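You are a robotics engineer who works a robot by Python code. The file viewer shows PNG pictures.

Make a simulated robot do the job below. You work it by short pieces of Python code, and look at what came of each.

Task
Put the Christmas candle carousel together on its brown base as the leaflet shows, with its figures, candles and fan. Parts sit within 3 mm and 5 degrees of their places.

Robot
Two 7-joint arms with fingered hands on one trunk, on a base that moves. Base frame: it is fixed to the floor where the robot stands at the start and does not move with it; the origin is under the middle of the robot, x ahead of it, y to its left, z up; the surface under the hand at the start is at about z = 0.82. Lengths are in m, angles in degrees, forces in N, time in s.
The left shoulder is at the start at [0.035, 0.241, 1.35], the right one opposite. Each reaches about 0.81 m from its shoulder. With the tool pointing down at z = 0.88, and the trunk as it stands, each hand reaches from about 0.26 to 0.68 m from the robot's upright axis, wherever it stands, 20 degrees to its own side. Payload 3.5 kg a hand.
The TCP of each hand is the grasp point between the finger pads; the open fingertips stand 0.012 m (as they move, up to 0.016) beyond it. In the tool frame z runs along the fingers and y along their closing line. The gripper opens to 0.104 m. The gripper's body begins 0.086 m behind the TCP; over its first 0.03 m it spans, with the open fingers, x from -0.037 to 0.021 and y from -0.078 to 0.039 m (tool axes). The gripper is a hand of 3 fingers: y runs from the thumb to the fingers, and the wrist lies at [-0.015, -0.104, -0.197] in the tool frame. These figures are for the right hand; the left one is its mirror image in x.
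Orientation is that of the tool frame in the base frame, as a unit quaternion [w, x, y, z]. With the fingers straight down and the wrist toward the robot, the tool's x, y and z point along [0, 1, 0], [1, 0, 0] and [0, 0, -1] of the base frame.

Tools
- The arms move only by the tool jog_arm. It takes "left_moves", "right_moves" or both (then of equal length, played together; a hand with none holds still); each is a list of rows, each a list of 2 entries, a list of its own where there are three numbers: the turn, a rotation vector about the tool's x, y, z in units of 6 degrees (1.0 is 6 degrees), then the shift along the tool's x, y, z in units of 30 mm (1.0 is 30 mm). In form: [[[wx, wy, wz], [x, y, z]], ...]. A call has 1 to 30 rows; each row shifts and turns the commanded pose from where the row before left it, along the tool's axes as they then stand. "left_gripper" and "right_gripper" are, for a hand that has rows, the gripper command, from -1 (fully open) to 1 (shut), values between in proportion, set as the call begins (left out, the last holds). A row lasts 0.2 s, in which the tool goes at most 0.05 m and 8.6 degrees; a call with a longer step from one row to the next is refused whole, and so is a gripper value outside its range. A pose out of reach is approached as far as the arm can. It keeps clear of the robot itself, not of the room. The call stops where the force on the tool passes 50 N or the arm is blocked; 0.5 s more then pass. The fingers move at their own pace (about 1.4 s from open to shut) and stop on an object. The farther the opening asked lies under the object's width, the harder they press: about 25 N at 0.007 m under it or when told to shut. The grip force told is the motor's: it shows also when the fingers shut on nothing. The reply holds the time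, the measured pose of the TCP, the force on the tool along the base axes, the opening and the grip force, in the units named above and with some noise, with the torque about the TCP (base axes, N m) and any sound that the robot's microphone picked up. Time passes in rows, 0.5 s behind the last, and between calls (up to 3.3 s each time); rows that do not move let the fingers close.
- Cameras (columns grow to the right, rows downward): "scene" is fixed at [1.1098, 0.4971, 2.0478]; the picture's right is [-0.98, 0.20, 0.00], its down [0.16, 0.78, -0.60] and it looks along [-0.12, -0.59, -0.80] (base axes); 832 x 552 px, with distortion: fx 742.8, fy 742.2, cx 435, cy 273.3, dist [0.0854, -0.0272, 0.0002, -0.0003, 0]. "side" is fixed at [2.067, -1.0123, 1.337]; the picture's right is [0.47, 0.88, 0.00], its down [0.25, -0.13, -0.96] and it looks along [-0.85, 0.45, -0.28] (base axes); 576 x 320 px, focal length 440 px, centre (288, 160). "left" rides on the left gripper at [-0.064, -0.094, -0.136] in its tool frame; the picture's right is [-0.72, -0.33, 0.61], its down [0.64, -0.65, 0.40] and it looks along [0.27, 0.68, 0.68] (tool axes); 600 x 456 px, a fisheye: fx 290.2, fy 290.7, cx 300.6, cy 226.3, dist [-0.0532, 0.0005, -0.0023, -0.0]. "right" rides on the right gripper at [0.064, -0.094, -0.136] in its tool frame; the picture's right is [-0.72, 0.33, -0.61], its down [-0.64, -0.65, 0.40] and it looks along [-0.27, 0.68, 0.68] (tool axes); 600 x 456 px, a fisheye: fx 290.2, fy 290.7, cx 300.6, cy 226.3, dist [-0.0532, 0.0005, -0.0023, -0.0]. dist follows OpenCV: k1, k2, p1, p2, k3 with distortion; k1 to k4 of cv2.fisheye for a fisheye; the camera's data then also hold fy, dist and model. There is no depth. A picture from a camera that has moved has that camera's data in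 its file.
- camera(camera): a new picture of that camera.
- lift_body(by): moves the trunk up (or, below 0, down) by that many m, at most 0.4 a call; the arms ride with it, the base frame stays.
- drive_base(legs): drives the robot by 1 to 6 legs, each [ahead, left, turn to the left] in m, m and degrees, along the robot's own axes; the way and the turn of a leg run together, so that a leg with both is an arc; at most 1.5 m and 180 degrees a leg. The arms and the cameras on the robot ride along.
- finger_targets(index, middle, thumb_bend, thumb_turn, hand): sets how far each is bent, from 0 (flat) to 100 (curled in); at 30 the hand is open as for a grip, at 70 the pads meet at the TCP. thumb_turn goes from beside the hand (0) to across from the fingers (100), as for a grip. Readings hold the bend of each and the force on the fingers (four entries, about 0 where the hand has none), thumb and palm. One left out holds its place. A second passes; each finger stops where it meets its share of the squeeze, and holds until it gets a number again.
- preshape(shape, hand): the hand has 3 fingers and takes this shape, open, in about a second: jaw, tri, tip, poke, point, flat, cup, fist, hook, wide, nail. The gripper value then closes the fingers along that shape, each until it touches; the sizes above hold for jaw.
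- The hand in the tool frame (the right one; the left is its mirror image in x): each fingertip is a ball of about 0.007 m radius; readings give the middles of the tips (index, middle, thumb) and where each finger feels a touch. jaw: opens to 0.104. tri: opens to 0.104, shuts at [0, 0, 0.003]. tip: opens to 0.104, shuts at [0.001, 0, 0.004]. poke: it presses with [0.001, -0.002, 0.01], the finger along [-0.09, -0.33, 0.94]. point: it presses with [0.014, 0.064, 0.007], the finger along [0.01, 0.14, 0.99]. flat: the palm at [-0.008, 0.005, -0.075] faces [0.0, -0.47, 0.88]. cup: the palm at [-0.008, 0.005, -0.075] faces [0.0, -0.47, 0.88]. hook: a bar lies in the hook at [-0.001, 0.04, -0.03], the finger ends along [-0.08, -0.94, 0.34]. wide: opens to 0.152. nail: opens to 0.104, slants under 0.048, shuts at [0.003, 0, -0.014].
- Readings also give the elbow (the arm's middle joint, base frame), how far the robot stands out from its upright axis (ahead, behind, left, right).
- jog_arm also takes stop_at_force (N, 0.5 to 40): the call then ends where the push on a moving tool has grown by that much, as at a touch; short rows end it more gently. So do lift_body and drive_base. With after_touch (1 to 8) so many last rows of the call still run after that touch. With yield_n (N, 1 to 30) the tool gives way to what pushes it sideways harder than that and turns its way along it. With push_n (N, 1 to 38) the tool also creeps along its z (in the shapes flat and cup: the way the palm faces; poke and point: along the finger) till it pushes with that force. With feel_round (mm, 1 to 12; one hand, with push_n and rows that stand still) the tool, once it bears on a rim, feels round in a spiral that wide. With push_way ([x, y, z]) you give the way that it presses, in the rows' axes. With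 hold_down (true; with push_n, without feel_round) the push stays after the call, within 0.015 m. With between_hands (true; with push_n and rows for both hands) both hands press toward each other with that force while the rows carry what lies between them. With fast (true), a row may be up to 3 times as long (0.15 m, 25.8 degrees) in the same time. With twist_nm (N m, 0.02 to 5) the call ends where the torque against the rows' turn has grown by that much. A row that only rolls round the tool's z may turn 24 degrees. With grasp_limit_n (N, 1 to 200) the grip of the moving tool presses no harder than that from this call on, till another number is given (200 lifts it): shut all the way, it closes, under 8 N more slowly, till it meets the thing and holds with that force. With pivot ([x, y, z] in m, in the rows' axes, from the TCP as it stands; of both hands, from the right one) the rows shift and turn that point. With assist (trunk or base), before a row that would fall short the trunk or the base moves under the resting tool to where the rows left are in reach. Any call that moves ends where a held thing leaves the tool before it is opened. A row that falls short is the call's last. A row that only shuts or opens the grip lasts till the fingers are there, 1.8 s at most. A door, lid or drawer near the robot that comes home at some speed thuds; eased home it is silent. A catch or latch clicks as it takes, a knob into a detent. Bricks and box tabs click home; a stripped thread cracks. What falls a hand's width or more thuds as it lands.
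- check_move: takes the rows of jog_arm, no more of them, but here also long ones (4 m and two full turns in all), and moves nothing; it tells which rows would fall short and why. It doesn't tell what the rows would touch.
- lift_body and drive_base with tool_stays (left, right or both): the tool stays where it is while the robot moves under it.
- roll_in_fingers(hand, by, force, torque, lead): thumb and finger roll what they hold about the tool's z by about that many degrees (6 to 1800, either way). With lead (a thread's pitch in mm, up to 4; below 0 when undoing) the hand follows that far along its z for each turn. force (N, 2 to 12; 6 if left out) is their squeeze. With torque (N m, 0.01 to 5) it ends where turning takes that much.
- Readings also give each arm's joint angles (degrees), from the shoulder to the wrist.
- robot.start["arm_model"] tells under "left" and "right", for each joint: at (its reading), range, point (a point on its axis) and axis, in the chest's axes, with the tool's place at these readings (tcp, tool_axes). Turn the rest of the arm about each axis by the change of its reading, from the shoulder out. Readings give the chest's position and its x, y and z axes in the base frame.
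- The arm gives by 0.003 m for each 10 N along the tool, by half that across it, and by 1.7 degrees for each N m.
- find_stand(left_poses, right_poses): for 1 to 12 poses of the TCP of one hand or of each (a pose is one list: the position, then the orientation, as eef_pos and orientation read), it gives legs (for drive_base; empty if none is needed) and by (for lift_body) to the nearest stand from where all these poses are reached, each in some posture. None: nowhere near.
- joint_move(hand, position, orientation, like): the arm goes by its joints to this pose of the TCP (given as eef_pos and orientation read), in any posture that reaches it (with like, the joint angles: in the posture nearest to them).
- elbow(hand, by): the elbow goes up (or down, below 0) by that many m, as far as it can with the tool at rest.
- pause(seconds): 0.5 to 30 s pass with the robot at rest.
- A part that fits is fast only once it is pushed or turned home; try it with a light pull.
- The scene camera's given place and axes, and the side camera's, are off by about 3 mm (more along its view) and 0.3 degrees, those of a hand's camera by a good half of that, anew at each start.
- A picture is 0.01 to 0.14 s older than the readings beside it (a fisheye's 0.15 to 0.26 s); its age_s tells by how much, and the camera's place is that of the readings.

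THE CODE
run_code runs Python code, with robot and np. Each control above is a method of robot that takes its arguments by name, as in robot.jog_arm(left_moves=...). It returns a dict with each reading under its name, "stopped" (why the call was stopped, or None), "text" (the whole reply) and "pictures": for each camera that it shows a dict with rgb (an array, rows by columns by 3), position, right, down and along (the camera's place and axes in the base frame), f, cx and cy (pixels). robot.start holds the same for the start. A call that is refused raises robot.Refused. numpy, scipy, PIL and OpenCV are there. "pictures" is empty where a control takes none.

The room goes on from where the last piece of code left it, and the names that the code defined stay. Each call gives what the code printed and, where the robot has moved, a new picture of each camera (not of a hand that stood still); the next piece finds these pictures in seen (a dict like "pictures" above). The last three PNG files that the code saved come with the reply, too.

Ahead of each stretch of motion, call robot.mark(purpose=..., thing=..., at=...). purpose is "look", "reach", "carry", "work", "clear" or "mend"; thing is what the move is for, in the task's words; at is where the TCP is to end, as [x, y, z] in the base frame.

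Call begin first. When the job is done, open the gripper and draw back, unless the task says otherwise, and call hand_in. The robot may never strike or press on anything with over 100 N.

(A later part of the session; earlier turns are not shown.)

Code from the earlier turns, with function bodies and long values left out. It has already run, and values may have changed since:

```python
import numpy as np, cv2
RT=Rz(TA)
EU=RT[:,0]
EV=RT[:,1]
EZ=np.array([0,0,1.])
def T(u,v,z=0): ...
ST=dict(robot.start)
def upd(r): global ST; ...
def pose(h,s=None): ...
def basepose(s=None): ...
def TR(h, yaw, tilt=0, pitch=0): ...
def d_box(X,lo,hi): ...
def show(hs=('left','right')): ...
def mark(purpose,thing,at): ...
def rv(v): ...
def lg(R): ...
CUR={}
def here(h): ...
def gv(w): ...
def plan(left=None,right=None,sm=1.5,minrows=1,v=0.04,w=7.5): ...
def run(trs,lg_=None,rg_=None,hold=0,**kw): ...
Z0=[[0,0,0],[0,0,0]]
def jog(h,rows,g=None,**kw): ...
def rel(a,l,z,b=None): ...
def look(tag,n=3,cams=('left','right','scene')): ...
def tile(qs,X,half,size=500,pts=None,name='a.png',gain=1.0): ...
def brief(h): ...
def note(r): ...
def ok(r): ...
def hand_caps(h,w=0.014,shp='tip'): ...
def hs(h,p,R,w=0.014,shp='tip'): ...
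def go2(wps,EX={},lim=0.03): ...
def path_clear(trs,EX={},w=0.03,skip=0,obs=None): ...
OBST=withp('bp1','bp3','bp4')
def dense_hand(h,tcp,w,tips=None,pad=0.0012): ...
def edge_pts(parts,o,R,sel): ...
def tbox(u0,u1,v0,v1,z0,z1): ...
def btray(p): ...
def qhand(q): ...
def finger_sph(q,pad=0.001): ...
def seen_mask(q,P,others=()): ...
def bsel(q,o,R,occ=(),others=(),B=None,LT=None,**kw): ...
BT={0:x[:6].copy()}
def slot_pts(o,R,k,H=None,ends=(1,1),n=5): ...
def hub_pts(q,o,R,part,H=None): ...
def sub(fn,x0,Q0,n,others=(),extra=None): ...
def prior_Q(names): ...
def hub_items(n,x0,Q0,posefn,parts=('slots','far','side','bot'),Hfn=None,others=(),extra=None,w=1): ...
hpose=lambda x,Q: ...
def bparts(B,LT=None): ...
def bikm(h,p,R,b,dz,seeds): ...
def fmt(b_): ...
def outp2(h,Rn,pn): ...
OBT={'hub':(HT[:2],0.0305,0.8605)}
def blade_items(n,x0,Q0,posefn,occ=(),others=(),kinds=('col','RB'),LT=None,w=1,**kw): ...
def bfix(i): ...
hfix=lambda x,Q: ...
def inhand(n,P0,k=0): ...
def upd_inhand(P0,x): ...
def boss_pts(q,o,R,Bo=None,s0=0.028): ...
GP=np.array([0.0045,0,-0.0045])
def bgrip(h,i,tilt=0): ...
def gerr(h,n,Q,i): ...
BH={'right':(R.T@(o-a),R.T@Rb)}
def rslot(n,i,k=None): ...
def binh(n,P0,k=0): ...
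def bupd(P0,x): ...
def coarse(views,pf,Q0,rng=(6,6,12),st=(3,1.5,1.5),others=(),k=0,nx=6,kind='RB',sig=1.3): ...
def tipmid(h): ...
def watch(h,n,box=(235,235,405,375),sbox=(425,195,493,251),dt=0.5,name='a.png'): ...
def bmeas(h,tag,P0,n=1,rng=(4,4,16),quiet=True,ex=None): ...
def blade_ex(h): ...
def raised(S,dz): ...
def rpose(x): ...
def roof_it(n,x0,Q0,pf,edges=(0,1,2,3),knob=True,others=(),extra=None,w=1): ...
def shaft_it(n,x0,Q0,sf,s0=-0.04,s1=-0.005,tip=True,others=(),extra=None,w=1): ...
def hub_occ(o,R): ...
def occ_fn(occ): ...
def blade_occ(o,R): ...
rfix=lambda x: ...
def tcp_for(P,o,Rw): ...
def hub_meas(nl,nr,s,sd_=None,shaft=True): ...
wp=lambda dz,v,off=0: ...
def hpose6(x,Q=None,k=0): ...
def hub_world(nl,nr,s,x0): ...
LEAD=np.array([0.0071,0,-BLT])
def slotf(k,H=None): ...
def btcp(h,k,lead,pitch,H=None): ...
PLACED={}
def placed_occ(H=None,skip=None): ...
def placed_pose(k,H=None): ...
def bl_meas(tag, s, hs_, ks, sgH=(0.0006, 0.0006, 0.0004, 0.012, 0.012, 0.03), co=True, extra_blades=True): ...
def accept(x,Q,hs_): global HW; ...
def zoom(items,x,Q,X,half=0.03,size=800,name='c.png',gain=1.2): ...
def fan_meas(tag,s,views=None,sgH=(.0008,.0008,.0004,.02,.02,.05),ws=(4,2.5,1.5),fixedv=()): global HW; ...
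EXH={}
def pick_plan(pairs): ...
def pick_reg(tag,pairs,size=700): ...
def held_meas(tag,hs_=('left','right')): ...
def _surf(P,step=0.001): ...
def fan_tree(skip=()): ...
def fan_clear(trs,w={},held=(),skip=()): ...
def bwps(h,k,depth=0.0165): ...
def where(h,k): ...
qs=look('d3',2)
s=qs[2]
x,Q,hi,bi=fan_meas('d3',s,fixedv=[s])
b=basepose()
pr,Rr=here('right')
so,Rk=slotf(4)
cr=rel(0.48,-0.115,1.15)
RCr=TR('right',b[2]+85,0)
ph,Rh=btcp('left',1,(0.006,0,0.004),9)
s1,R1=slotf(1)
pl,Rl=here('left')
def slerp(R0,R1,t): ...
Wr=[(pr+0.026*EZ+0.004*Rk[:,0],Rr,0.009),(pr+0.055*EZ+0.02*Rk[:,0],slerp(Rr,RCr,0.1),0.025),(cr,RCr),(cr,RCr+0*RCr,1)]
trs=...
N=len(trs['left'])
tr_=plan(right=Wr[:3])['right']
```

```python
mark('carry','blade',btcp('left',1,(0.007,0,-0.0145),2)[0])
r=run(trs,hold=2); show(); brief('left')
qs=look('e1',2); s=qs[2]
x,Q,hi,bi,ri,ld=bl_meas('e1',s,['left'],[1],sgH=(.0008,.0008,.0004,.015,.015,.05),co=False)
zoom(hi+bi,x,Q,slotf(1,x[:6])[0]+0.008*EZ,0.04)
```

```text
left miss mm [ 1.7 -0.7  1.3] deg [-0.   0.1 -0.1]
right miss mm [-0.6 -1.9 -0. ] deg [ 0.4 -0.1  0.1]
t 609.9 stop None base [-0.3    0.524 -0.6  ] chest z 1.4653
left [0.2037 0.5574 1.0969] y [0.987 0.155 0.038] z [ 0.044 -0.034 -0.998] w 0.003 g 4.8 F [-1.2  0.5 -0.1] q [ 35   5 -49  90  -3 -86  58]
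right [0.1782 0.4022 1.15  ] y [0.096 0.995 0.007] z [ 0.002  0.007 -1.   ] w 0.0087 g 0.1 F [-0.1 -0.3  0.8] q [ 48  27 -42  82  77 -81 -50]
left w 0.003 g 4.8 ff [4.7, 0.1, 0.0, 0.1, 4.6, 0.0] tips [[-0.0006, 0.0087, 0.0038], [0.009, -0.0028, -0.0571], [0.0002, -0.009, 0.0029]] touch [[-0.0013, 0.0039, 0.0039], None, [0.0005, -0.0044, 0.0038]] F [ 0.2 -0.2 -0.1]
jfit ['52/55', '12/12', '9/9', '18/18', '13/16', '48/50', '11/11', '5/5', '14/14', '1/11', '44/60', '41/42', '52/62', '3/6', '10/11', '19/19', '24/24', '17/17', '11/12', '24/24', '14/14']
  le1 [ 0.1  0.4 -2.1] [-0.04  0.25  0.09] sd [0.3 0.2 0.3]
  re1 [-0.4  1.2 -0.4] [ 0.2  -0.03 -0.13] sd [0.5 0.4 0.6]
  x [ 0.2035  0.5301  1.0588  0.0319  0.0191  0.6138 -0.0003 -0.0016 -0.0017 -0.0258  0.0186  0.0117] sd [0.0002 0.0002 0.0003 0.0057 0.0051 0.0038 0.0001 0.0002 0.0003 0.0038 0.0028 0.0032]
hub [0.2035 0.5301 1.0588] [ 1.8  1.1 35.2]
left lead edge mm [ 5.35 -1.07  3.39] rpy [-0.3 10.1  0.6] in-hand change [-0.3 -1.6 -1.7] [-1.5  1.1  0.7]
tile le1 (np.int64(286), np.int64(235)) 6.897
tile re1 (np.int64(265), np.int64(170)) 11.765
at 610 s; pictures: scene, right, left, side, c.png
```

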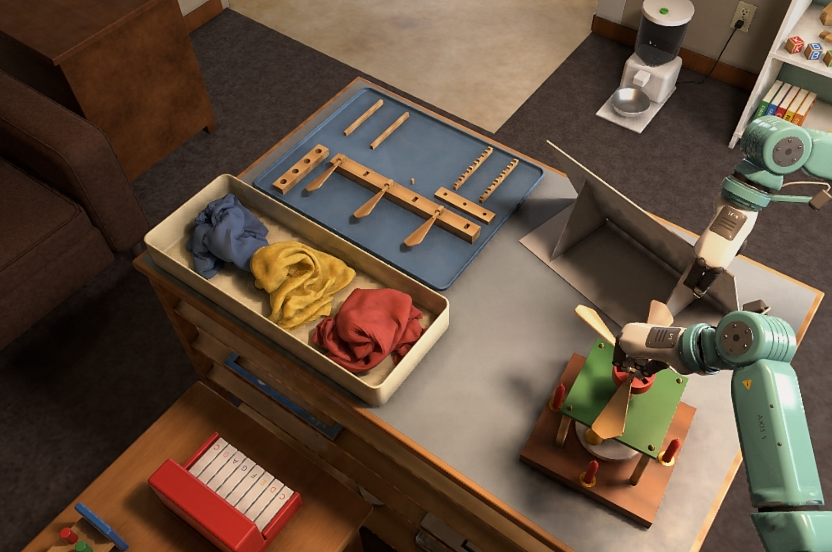

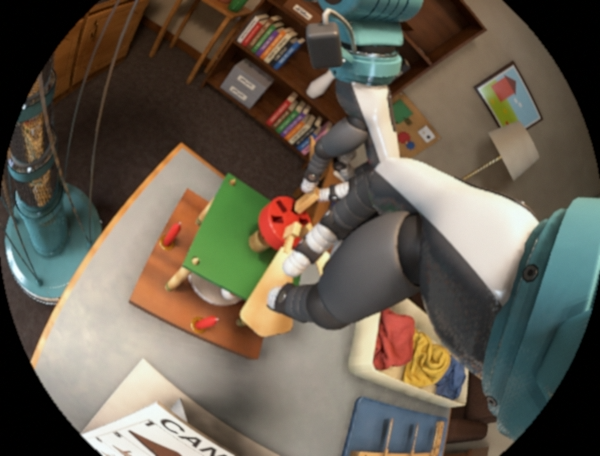

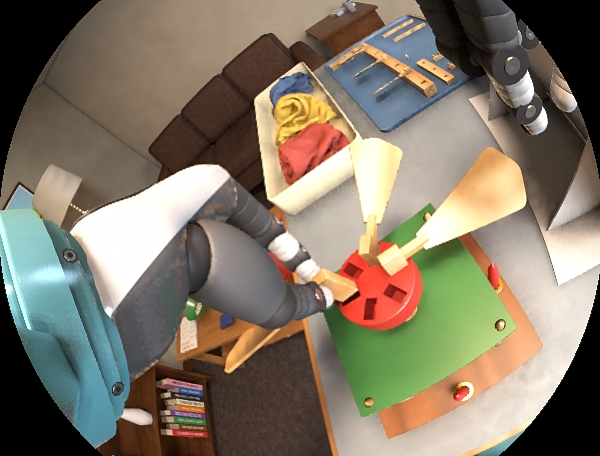

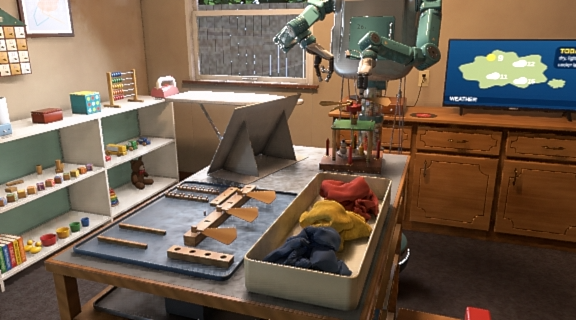

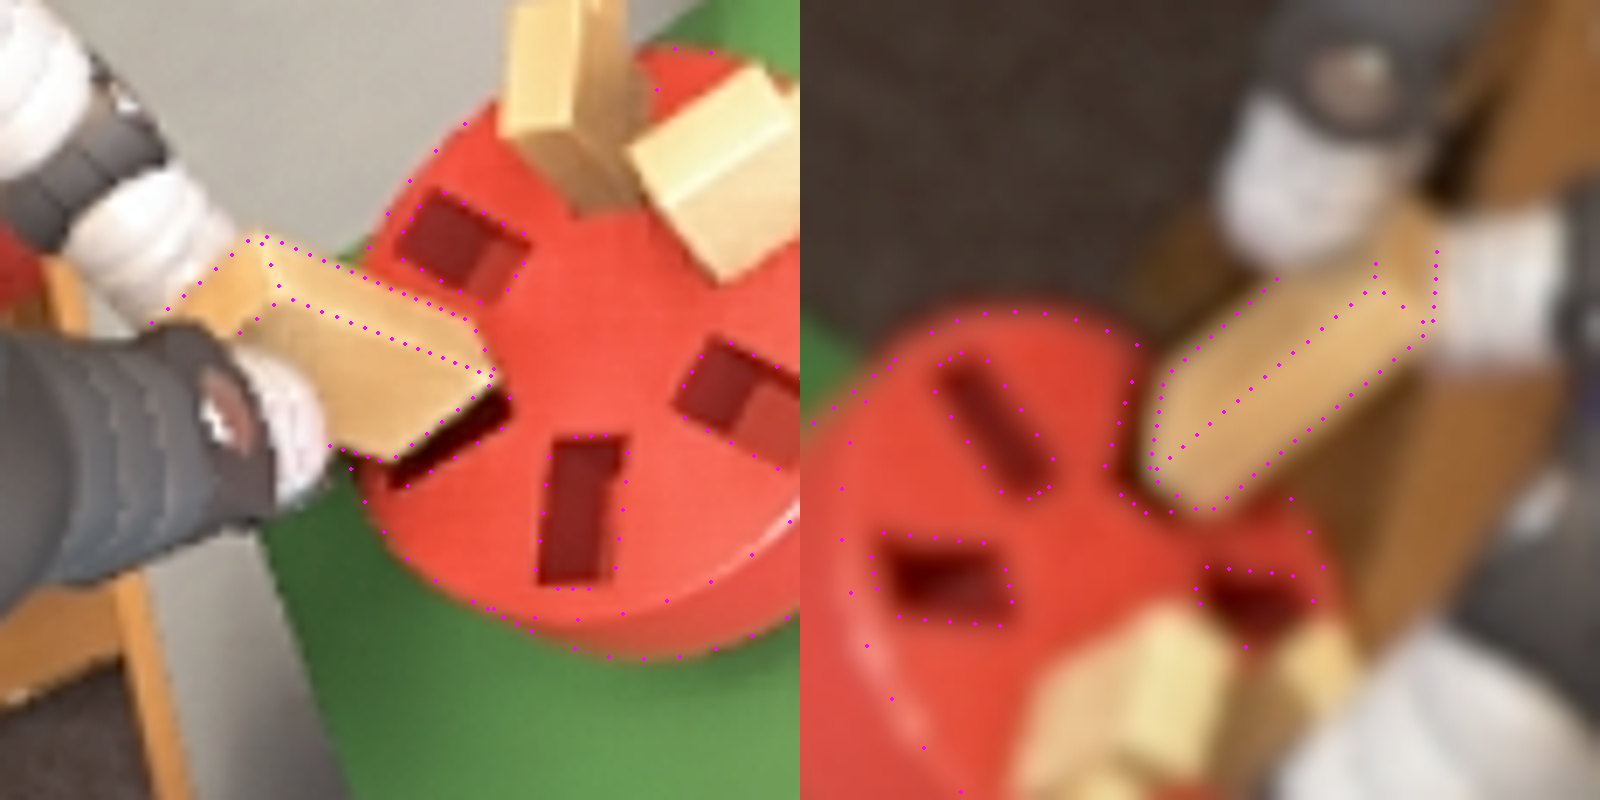

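```python
accept(x,Q,['left'])
qs=look('e1b',3); s=qs[2]
x,Q,hi,bi,ri,ld=bl_meas('e1b',s,['left'],[1],sgH=(.0008,.0008,.0004,.015,.015,.05),co=False)
zoom(hi+bi,x,Q,slotf(1,x[:6])[0]+0.008*EZ,0.03)
```

```text
jfit ['52/55', '12/12', '9/9', '18/18', '14/16', '48/50', '10/11', '5/5', '14/14', '1/11', '49/59', '40/42', '58/64', '3/6', '10/11', '19/19', '24/24', '17/17', '11/12', '24/24', '14/14']
  le1b [ 0.2  0.3 -2.1] [-0.02  0.29  0.1 ] sd [0.3 0.2 0.3]
  re1b [-0.5  1.3 -0.2] [ 0.21 -0.06 -0.14] sd [0.5 0.4 0.6]
  x [ 0.2034  0.53    1.0591  0.0303  0.0199  0.6139 -0.0002 -0.0006 -0.0011 -0.0025  0.0076 -0.0038] sd [0.0002 0.0002 0.0003 0.0057 0.0051 0.0038 0.0001 0.0002 0.0003 0.0038 0.0027 0.0031]
hub [0.2034 0.53   1.0591] [ 1.7  1.1 35.2]
left lead edge mm [ 5.02 -0.68  4.21] rpy [-0.5 10.4  0.4] in-hand change [-0.2 -0.6 -1.1] [-0.1  0.4 -0.2]
tile le1b (np.int64(300), np.int64(249)) 9.091
tile re1b (np.int64(273), np.int64(178)) 15.385
at 610 s; pictures: c.png
```

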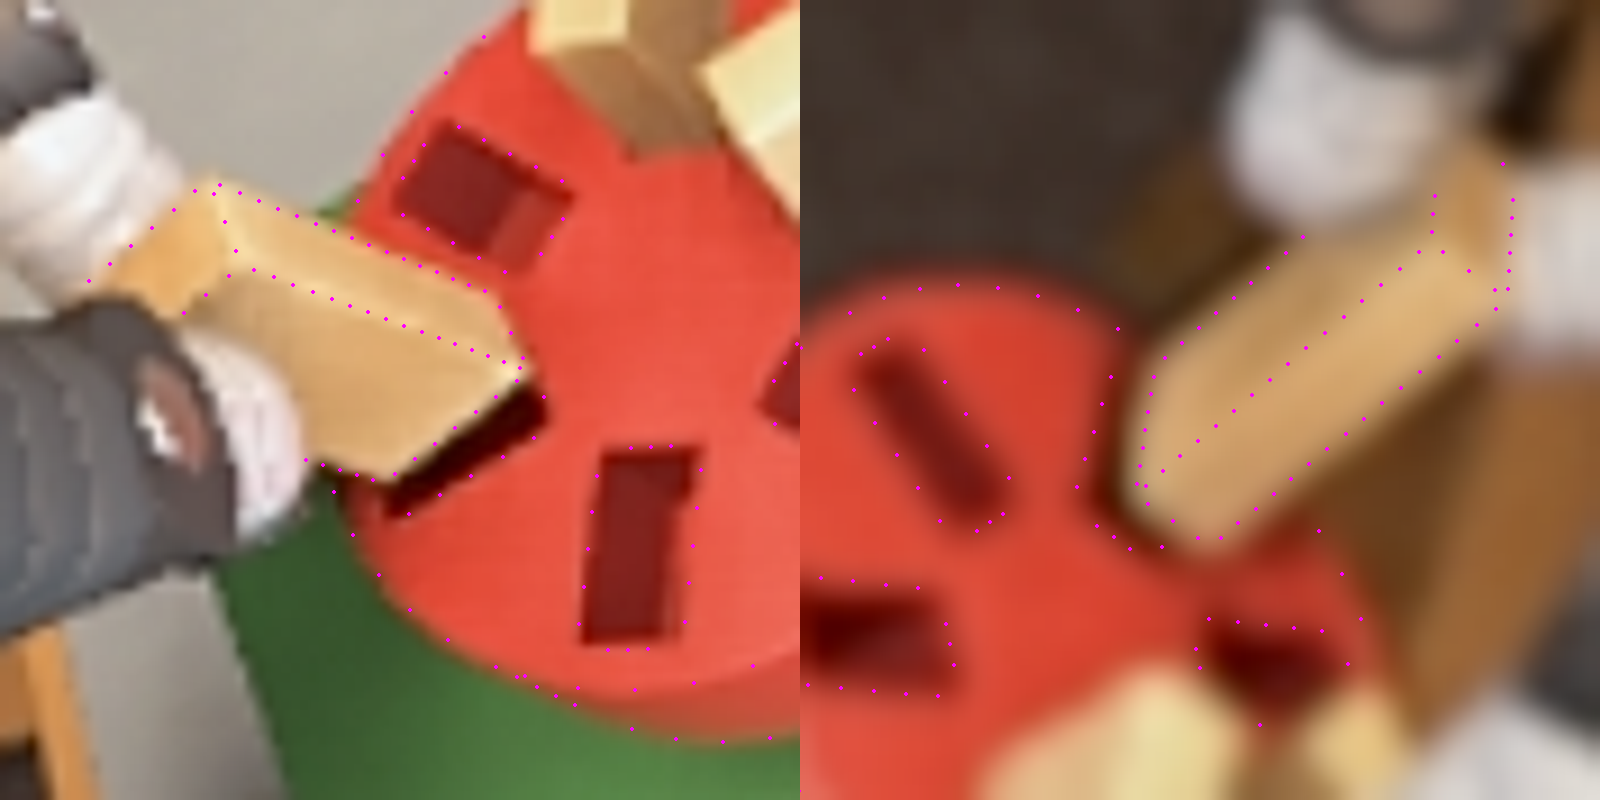

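```python
trs=plan(left=bwps('left',1),sm=0.7); print(len(trs['left']))
r=run(trs,hold=2,stop_at_force=1.5); show(['left']); brief('left'); where('left',1)
qs=look('e2',2); s=qs[2]; tile(qs,slotf(1)[0]+0.008*EZ,0.04,600,None,'a.png',1.1)
```

```text
18
left miss mm [0.9 1.6 0.1] deg [-0.3  0.2  0.3]
STOPPED stopped in row 18 (left hand): the force on the tool changed by as much as was asked; the 
t 614.1 stop stopped in row 18 (left hand): the force on the tool changed by as much as was asked; the commanded pose now lies on the row's line, as far along as the tool got base [-0.3    0.524 -0.6  ] chest z 1.4653
left [0.2034 0.5564 1.0743] y [0.989 0.141 0.037] z [ 0.022  0.104 -0.994] w 0.003 g 5.0 F [ 0.6 -0.1  1.3] q [ 37   2 -53  82  -6 -87  57]
left w 0.003 g 5.0 ff [4.6, 0.0, 0.0, 0.1, 4.7, 0.1] tips [[-0.0006, 0.0087, 0.0038], [0.009, -0.0028, -0.0571], [0.0002, -0.009, 0.0029]] touch [[-0.0011, 0.004, 0.0043], None, [0.0003, -0.0038, 0.0033]] F [ 0.6 -0.1  1.3]
by reading: lead [  8.2  -0.9 -16.5]
tile le2 (np.int64(264), np.int64(220)) 4.762
tile re2 (np.int64(264), np.int64(170)) 8.824
tile se2 (np.int64(604), np.int64(348)) 10.714
at 614 s; pictures: scene, left, side, a.png
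```

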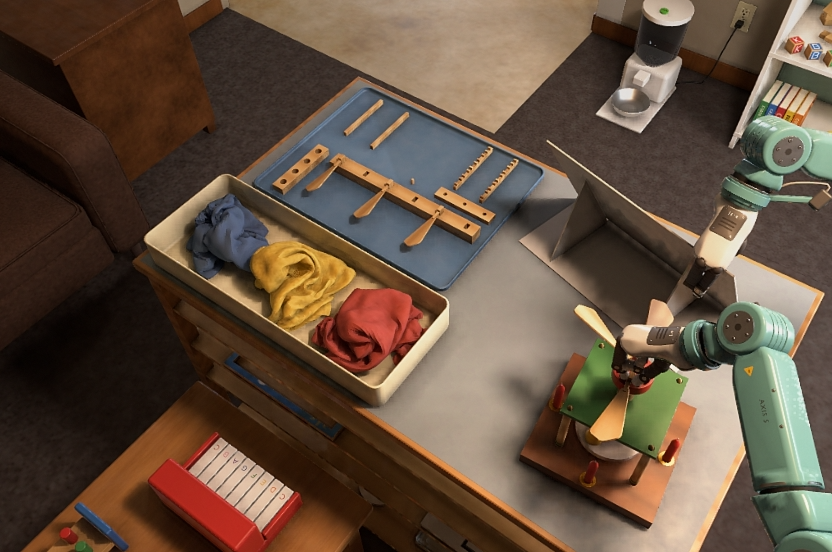

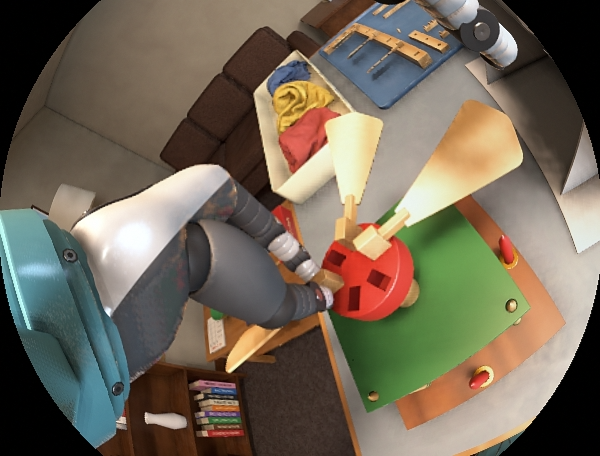

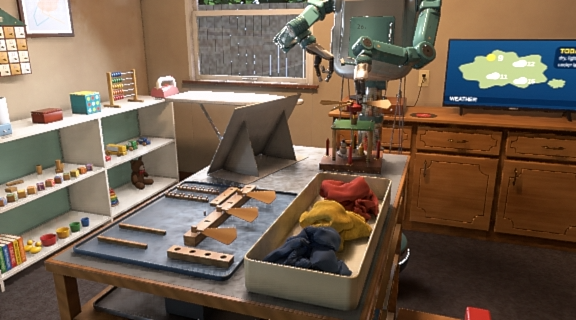

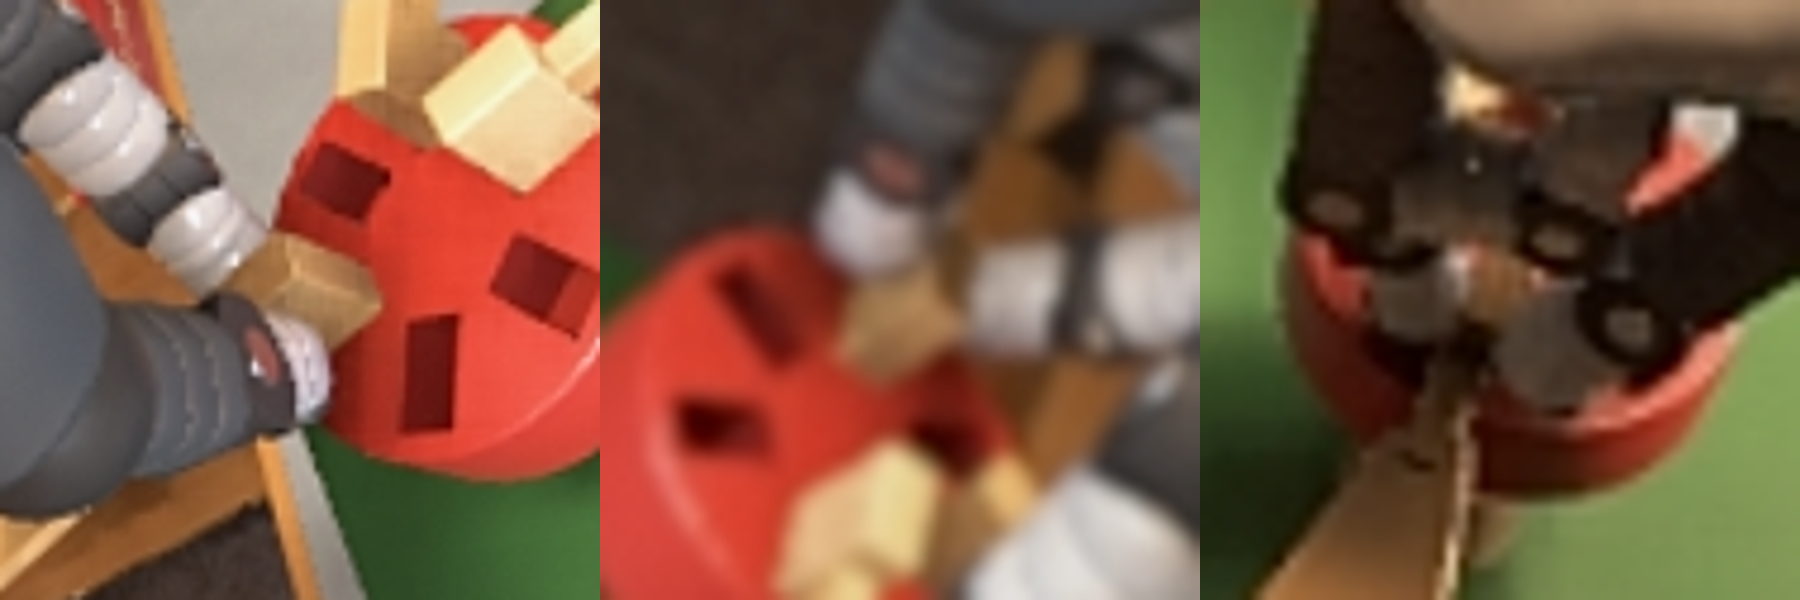

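```python
mark('clear','blade',rel(0.48,0.115,1.15))
r=jog('left',[Z0,Z0],gv(0.012)); brief('left')
PLACED[1]=np.array([0.0008,0,0.0018,0,0.03,0]); EXH.pop('left')
qs=look('e3',2); s=qs[2]
x,Q,hi,bi=fan_meas('e3',s,fixedv=[s]); zoom(hi+bi,x,Q,hpose6(x)[0]+0.005*EZ,0.12)
```

```text
left w 0.0104 g 0.1 ff [0.1, 0.1, 0.0, 0.1, 0.1, 0.1] tips [[-0.0007, 0.0136, 0.0042], [0.0077, -0.0054, -0.0497], [0.0, -0.0138, 0.0025]] touch None F [0.  0.2 0.3]
hub [0.2043 0.5314 1.0585] [ 0.   1.9 35.6]
 slot 5 xyz mm [1.3 0.5 1.3] rpy [0.3 2.  0.4]
 slot 4 xyz mm [0.6 0.1 1. ] rpy [2.3 2.7 0. ]
 slot 1 xyz mm [ 1.5 -0.   1.4] rpy [-1.2  3.1 -0.1]
tile le3 (np.int64(180), np.int64(94)) 2.339
tile re3 (np.int64(192), np.int64(116)) 3.922
at 616 s; pictures: scene, left, side, c.png
```

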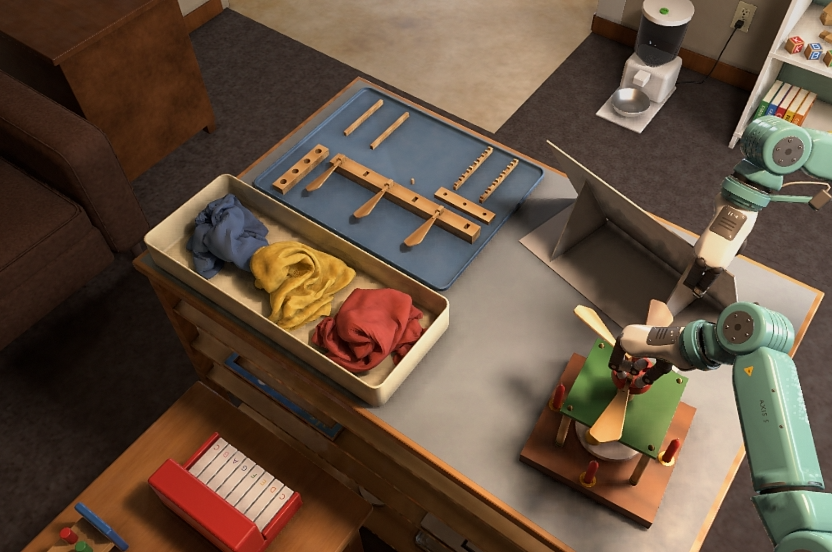

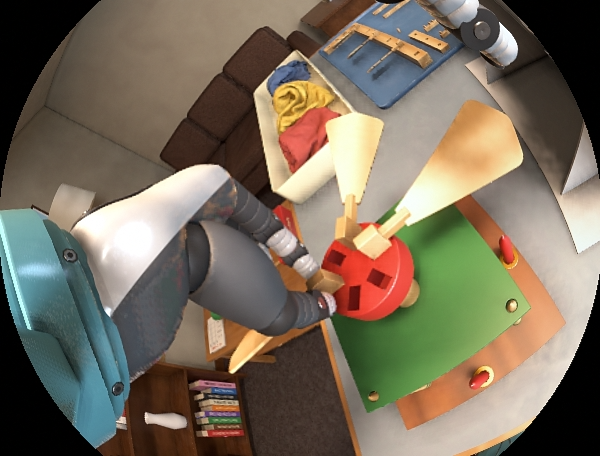

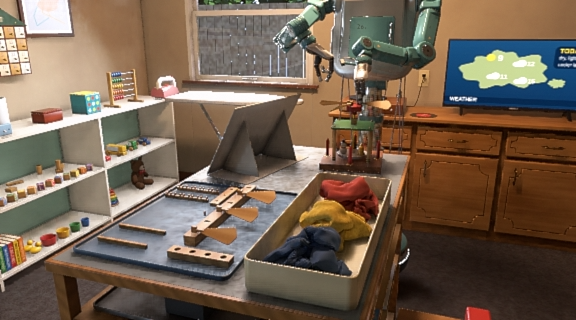

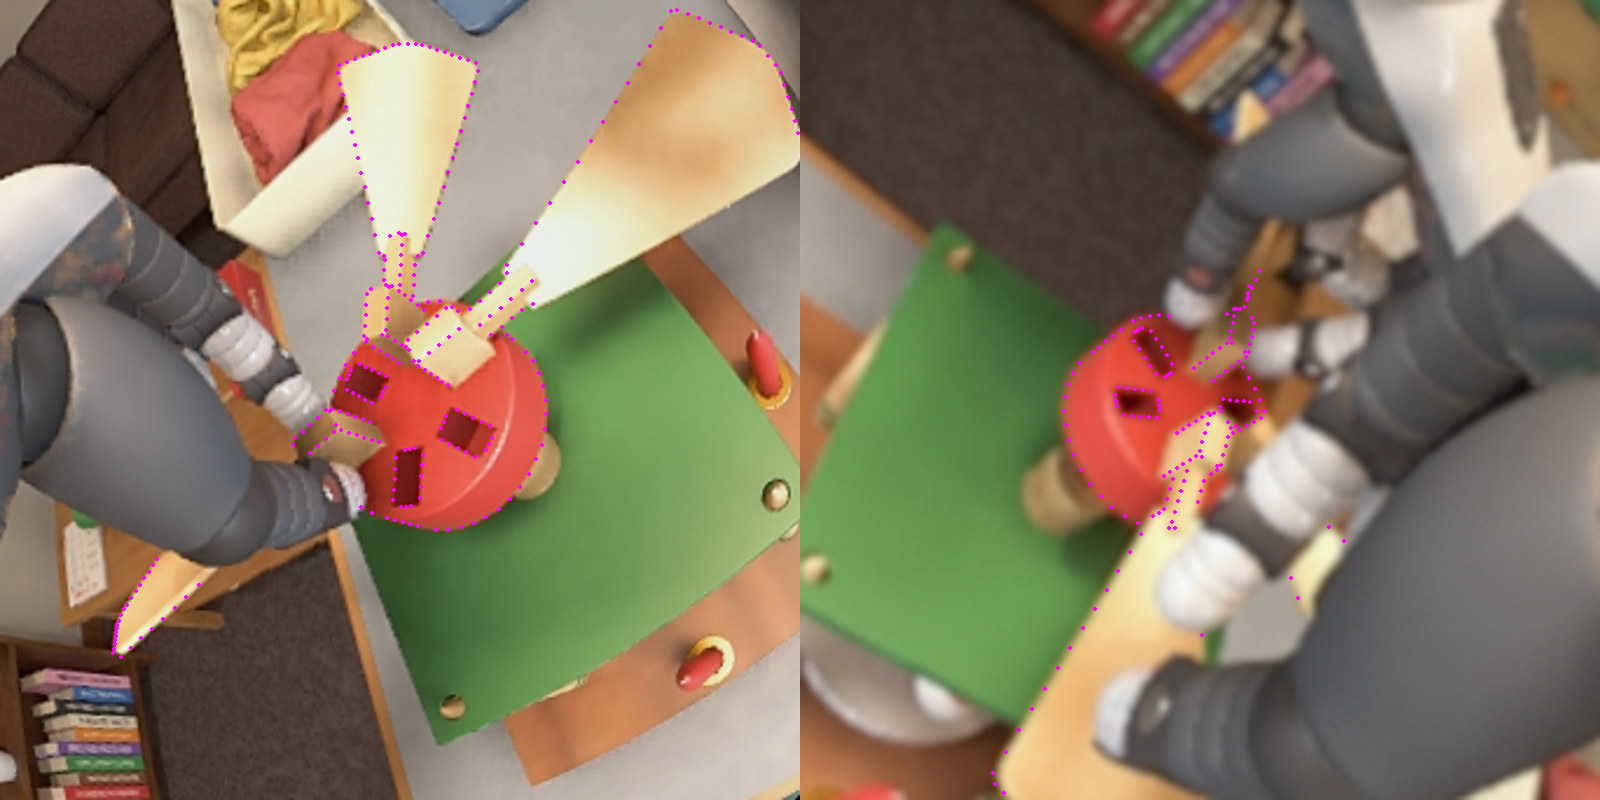

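```python
BH0={h:BH[h] for h in BH}
def test_slot(h,k,extra=(),tilt=0):
    sv=dict(PLACED)
    for e in extra: PLACED[e]=np.array([0.001,0,0.0014,0,0.04,0])
    t=fan_tree(); PLACED.clear(); PLACED.update(sv)
    pe,Re=btcp(h,k,(0.0069,0,-0.015),2); out=[]
    for w in(0.003,0.009):
        C=hand_caps(h,w,'tip'); S_=hs(h,pe,Re,w,'tip')
        sv=dict(PLACED); d=t.query(S_[:,:3])[0]-S_[:,3]
        out.append(('idx %.1f'%(d[C[:,1]>0].min()*1000),'thumb %.1f'%(d[C[:,1]<0].min()*1000)))
    print(h,k,out)
test_slot('left',0); test_slot('right',3); test_slot('right',2,(3,0)); test_slot('left',2,(3,0))
C=hand_caps('right',0.003,'tip'); print(C[C[:,2]>-0.03].round(4))
for bb in((-0.127,0.997,-54.5),(-0.10,0.96,-54.5),(-0.16,0.97,-54.5),(-0.16,0.97,-50),(-0.2,0.93,-45)):
    print(bb,round(d_box(np.r_[bb[:2],0],[0,0,0],[1.19,.745,1])-0.25,3),[fmt(bikm(h,*btcp(h,k,ld_,pt),bb,0.115,[ST[h+'_joint angles'],[35,5,-49,90,0,-80,50]])) for h,k in(('left',0),('right',3)) for ld_,pt in(((0.006,0,0.004),9),((0.007,0,-0.016),1))])
```

```text
left 0 [('idx 1.4', 'thumb 3.9'), ('idx 0.4', 'thumb 2.5')]
right 3 [('idx 2.7', 'thumb 16.8'), ('idx 1.7', 'thumb 19.0')]
right 2 [('idx 2.2', 'thumb 4.5'), ('idx 1.4', 'thumb 3.1')]
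left 2 [('idx 1.9', 'thumb 3.9'), ('idx 1.0', 'thumb 2.5')]
[[ 0.      0.0085  0.004   0.007 ]
 [ 0.001   0.0115  0.0003  0.0073]
 [ 0.002   0.0145 -0.0033  0.0075]
 [ 0.003   0.0175 -0.007   0.0078]
 [ 0.003   0.0175 -0.007   0.0078]
 [ 0.0043  0.0204 -0.0147  0.008 ]
 [ 0.0057  0.0232 -0.0223  0.0083]
 [ 0.     -0.0085  0.003   0.007 ]
 [ 0.     -0.0108 -0.0023  0.0077]
 [ 0.     -0.0132 -0.0077  0.0083]
 [ 0.     -0.0155 -0.013   0.009 ]
 [ 0.     -0.0155 -0.013   0.009 ]
 [ 0.     -0.0186 -0.022   0.0102]]
(-0.127, 0.997, -54.5) 0.032 ['25/2', '21/2', '24/2', '21/2']
(-0.1, 0.96, -54.5) -0.013 ['28/2', '25/2', '28/2', '25/2']
(-0.16, 0.97, -54.5) 0.026 ['31/2', '28/2', '18/2', '15/2']
(-0.16, 0.97, -50) 0.026 ['26/2', '22/2', '24/2', '20/2']
(-0.2, 0.93, -45) 0.022 ['28/2', '25/2', '21/2', '18/2']
at 616 s; pictures: none, as the robot has not moved
```

```python
b=basepose(); pl,Rl=here('left'); s1,R1=slotf(1); cl=rel(0.48,0.115,1.15); RCl=TR('left',b[2]-85,0)
trs=plan(left=[(pl+0.026*EZ+0.004*R1[:,0],Rl,0.009),(pl+0.055*EZ+0.02*R1[:,0],slerp(Rl,RCl,0.1),0.025),(cl,RCl)])
path_clear(trs,EXH,w=0.011); fan_clear(trs,w={'left':0.011})
mark('clear','blade',cl)
r=run(trs,hold=0); show()
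OBST['fan']=(np.array([0.204,0.532]),0.14,1.085)
```

```text
left ik 0.0000 margin 24 j6 [ 50  26 -44  81  77 -80 -50] hub:5 hub:8 hub:15 hub:24 hub:35 hub:54 hub:63 hub:65 hub:68 hub:70 hub:73 hub:76 hub:79 hub:83 hub:86 hub:90 hub:94 hub:98 hub:100
hands 0.035
left fan 1 1 2 8 19 37 47 50 51 52 53 55 56 57 59 60 62 63 63
left miss mm [-0.4 -0.6  2.6] deg [-0.3 -0.3 -0.2]
t 619.9 stop None base [-0.3    0.524 -0.6  ] chest z 1.4642
left [0.1808 0.6334 1.1526] y [ 0.074 -0.997  0.005] z [ 0.004 -0.005 -1.   ] w 0.0095 g 0.0 F [-0.6  0.1 -0.6] q [ 50  27 -45  82  78 -79 -49]
right [0.1783 0.4022 1.15  ] y [0.096 0.995 0.007] z [ 0.002  0.007 -1.   ] w 0.0087 g 0.1 F [-0.2  0.2 -0.4] q [ 48  27 -42  82  77 -81 -50]
at 620 s; pictures: scene, left, side
```

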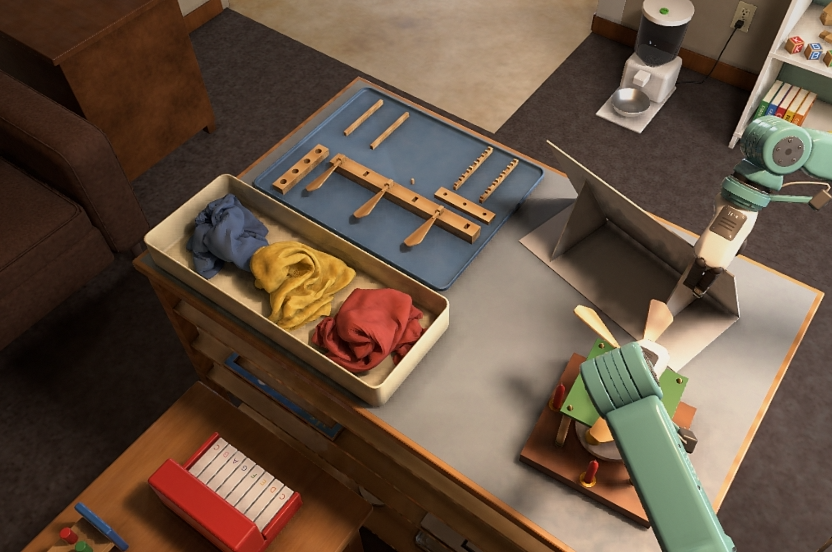

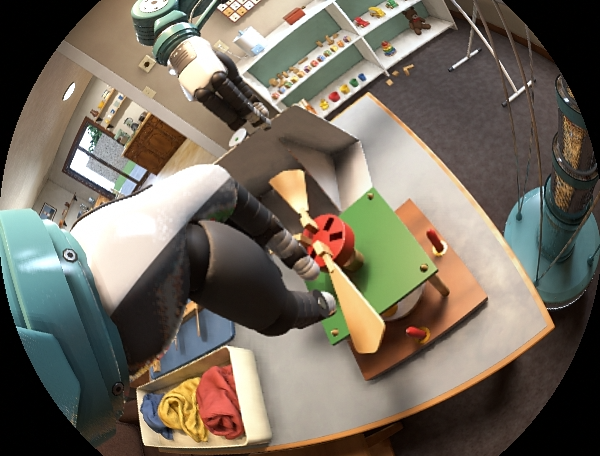

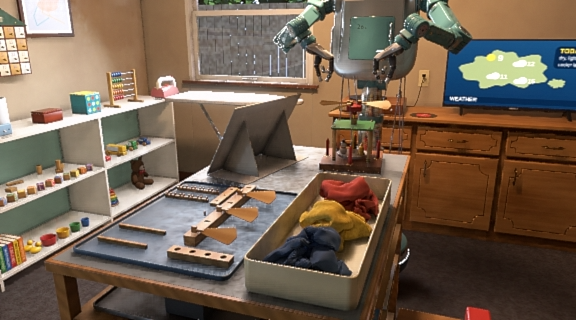

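```python
pgR,RgR=bgrip('right',0)
mark('reach','blades',pgR)
r=go2([(-0.17,-0.38,85),(0.935,-0.285,90)],EXH); show(); b=basepose()
for dz in(-0.08,-0.1,-0.12): print(dz,[fmt(bikm(h,*bgrip(h,i),b,dz,[ST[h+'_joint angles']])) for h,i in(('left',2),('right',0))])
```

```text
{'base': 0.035, 'lleaf': 0.063, 'lcar': 0.057, 'rleaf': 0.077, 'rcar': 0.054}
{'cut short': 'leg 1'}
base [ 0.929 -0.271 90.8  ]
t 630.7 stop None base [ 0.929 -0.271 90.8  ] chest z 1.4648
left [0.8116 0.2084 1.1521] y [0.995 0.098 0.004] z [ 0.004  0.005 -1.   ] w 0.0095 g 0.0 F [-0.6  0.1 -0.9] q [ 50  27 -45  82  78 -79 -49]
right [1.0427 0.2122 1.1511] y [-0.997  0.074  0.008] z [-0.008  0.001 -1.   ] w 0.0087 g 0.0 F [-0.5 -0.6  0.1] q [ 48  27 -42  82  77 -81 -50]
-0.08 ['25/2', '30/2']
-0.1 ['28/2', '33/2']
-0.12 ['31/2', '35/2']
at 631 s; pictures: scene, right, left, side
```

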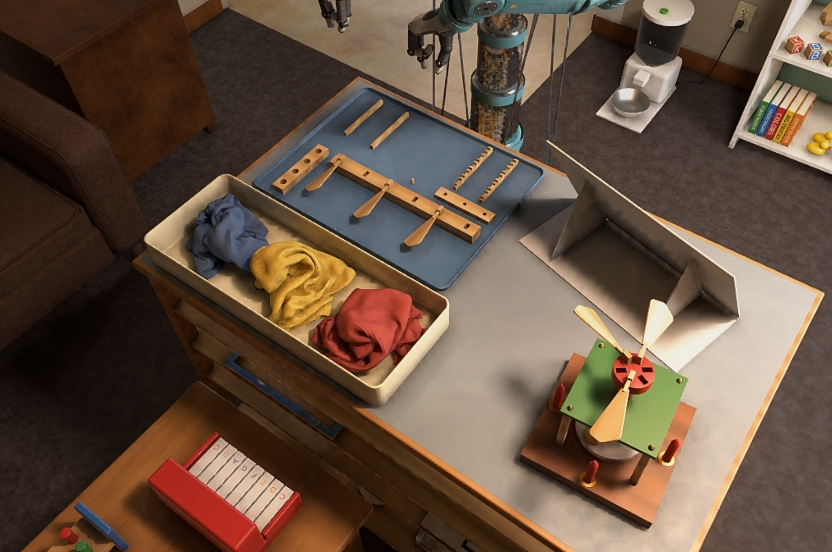

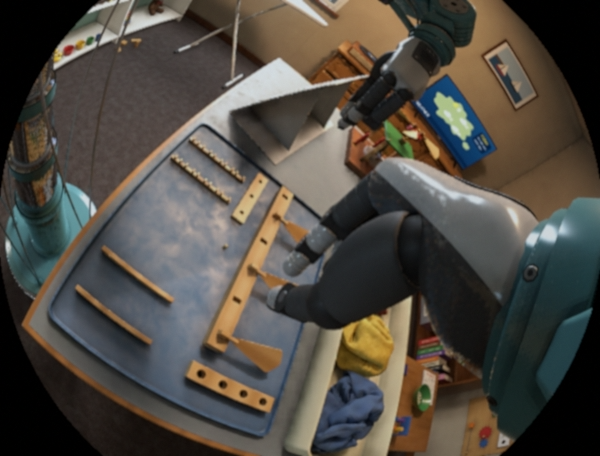

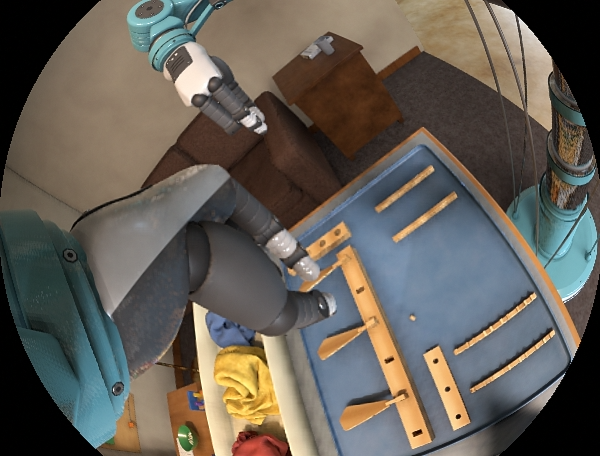

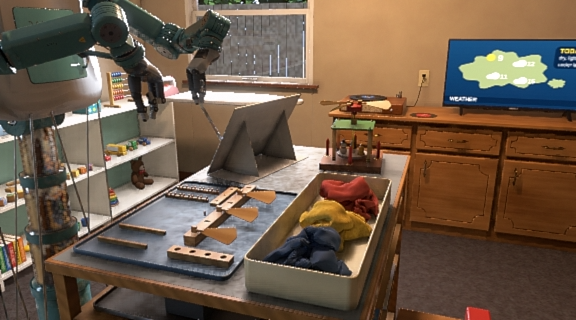

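```python
r=upd(robot.lift_body(by=-0.195)); CUR.clear(); note(r); ok(r)
BIAS={'left':0.0023*EU-0.0005*EV+0.0013*EZ,'right':0.0003*EZ}
def pick_plan(pairs):
    W={}
    for h,i in pairs:
        pg,Rg=bgrip(h,i); pg=pg+BIAS[h]; p0,R0=here(h); off=p0-pg; off[2]=0
        W[h]=[(pg+0.055*EZ+0.25*off,Rg),(pg+0.025*EZ,Rg,0.02),(pg,Rg,0.008)]
    return W
prs=[('left',2),('right',0)]
trs=plan(**pick_plan(prs)); path_clear(trs,w=0.02,obs={k:v for k,v in OBT.items() if k in('tab4',)})
r=run(trs,lg_=gv(0.019),rg_=gv(0.019),hold=2); show(); brief('left'); brief('right')
Q,E=pick_reg('pc',prs); print(E)
```

```text
left ik 0.0000 margin 25 j2 [ 62   2 -44  33  74 -73 -79] leaf:74 leaf:75 leaf:83 table:91 table:76 table:63 table:54 table:46 table:39 table:36
right ik 0.0000 margin 31 j2 [ 59   8 -42  41  73 -74 -76] table:125 table:119 table:104 table:88 table:73 table:60 table:52 table:45 table:38 table:36
hands 0.039
left miss mm [ 1.7  0.1 -0.1] deg [-0.1 -0.2 -0.1]
right miss mm [-1.4  0.1 -0.6] deg [-0.1  0.1 -0.1]
t 636.0 stop None base [ 0.929 -0.271 90.8  ] chest z 1.2696
left [0.8738 0.2912 0.8678] y [ 1.    -0.002  0.004] z [ 0.004 -0.001 -1.   ] w 0.0163 g 0.0 F [ 0.5 -0.3 -0.3] q [ 63   2 -43  31  74 -72 -80]
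right [1.0037 0.2914 0.8666] y [-1.     0.002  0.003] z [-0.003 -0.001 -1.   ] w 0.0147 g 0.1 F [-1.   0.1  0.3] q [ 59   8 -42  40  73 -74 -76]
left w 0.0163 g 0.0 ff [0.0, 0.0, 0.0, 0.1, 0.0, 0.0] tips [[0.0, 0.0166, 0.0043], [0.009, -0.0027, -0.0471], [0.0004, -0.0192, 0.0031]] touch None F [ 0.1 -0.1 -0.1]
right w 0.0147 g 0.1 ff [0.1, 0.0, 0.1, 0.0, 0.0, 0.0] tips [[0.0006, 0.0156, 0.0038], [-0.0084, -0.0036, -0.0464], [-0.0004, -0.0161, 0.003]] touch None F [-0.  -0.2  0.3]
jfit ['15/24', '34/37', '19/24', '34/38']
  lpc [-1.7  1.2 -0.6] [-0.02  0.17  0.25] sd [0.4 0.1 0.4]
  rpc [-0.2 -1.   0.7] [ 0.01 -0.09 -0.06] sd [0.1 0.3 0.3]
left pinch in blade mm [ 5.3 -1.7 -4.9] axis [-0.006 -1.    -0.006]
tile lpc (np.int64(253), np.int64(218)) 5.385
right pinch in blade mm [ 3.7  1.5 -3.4] axis [0.001 1.    0.013]
tile rpc (np.int64(222), np.int64(213)) 5.469
{'left': array([ 0.0017, -0.0008, -0.0004]), 'right': array([-0.0016,  0.0005,  0.0011])}
at 636 s; pictures: scene, right, left, side, a.png
```

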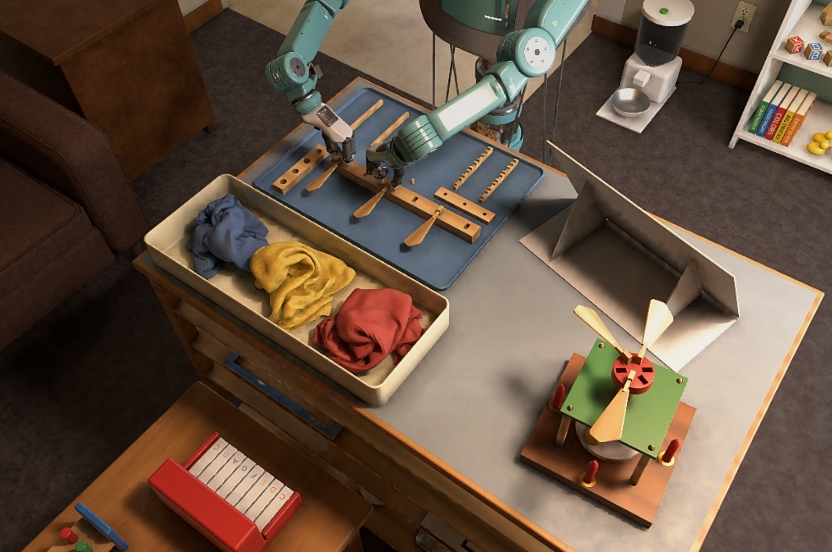

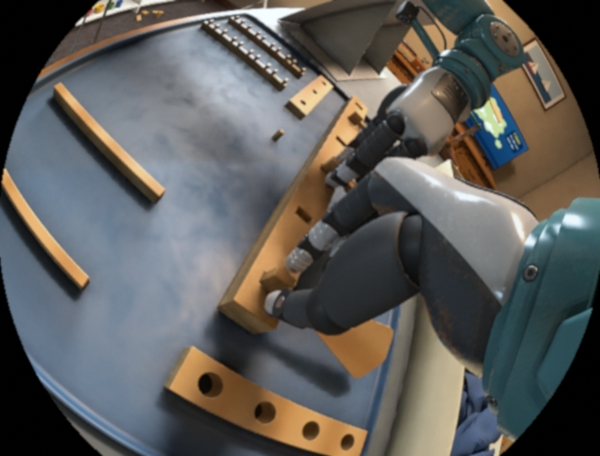

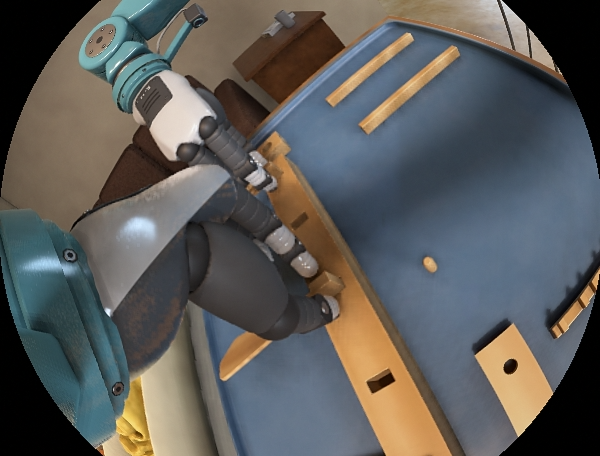

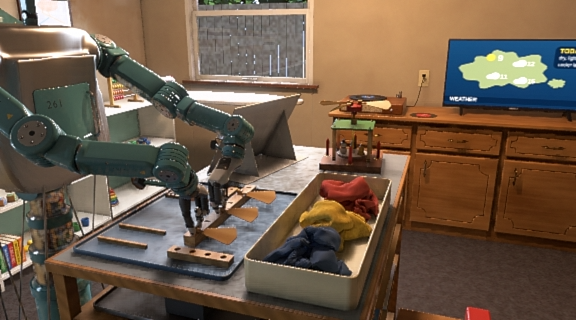

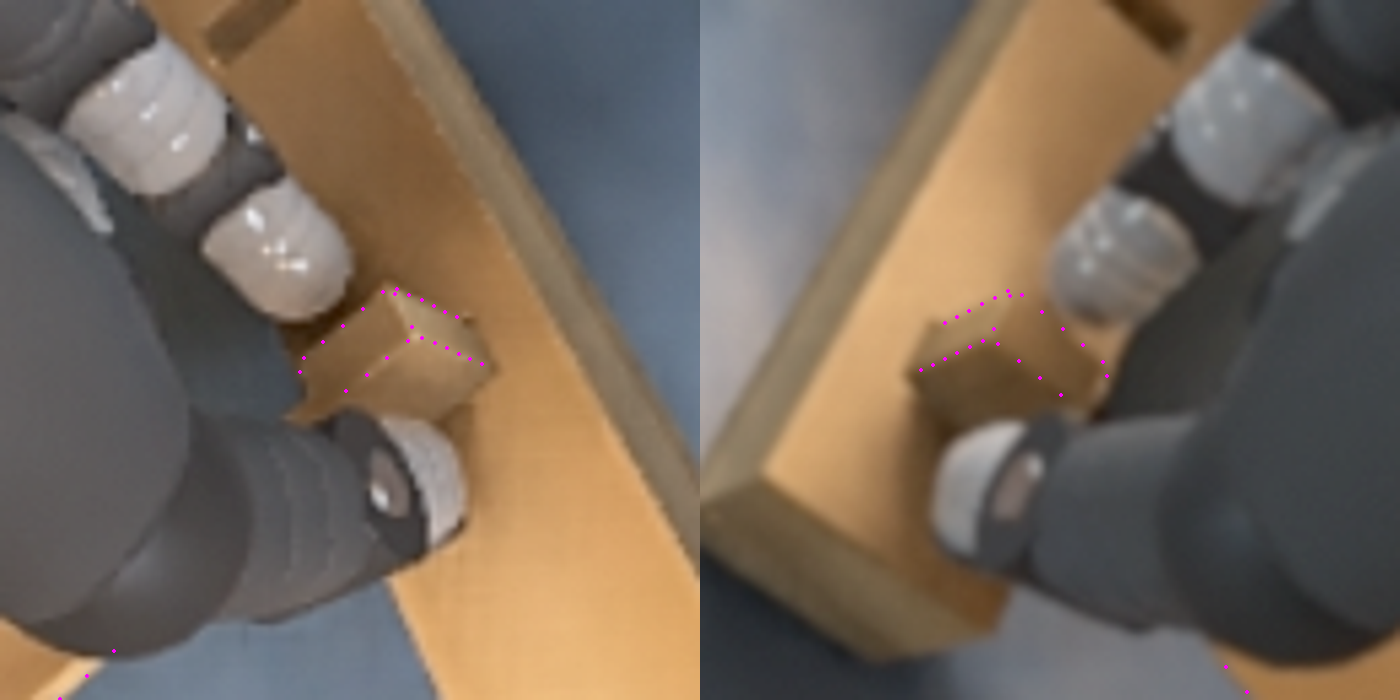

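```python
def centre(tag,prs,Q):
    W={}
    for h,i in prs:
        a,R=Q[h[0]+tag]['tcp']; o,Rb=btray(BT[i]); d=o+Rb@GP-(a+R@np.array([0,-0.0003,0.0035])); print(h,(d@RT*1000).round(1))
        W[h]=[(a+d,R,0.003)]; BH[h]=(R.T@(o-a-d),R.T@Rb)
    return W
trs=plan(**centre('pc',prs,Q),sm=0.5); r=run(trs)
r=upd(robot.jog_arm(left_moves=[Z0],right_moves=[Z0],left_gripper=1.0,right_gripper=1.0,grasp_limit_n=5)); note(r); CUR.clear(); brief('left'); brief('right'); print(ST['clock'])
```

```text
left [-2.7 -0.5  0.2]
right [ 1.5  0.7 -1. ]
left miss mm [-0.1 -0.6  0.5] deg [-0.2  0.1  0.2]
right miss mm [ 1.4  1.3 -1.1] deg [-0.1 -0.  -0. ]
left w 0.0012 g 5.1 ff [5.9, 0.0, 0.0, 0.0, 5.5, 0.1] tips [[-0.0011, 0.0075, 0.0053], [0.009, -0.0032, -0.0514], [0.0014, -0.0102, 0.0031]] touch [[-0.0008, 0.0039, 0.005], None, [-0.0001, -0.0045, 0.003]] F [0.4 0.3 0.1]
right w 0.0029 g 4.8 ff [4.6, 0.1, 0.0, 0.0, 4.8, 0.0] tips [[-0.0005, 0.0083, 0.0032], [-0.0088, -0.0042, -0.0529], [-0.0002, -0.0096, 0.0035]] touch [[0.0011, 0.0039, 0.004], None, [-0.0002, -0.0043, 0.0027]] F [-0.4  0.1  0.2]
638.2
at 638 s; pictures: scene, right, left, side
```

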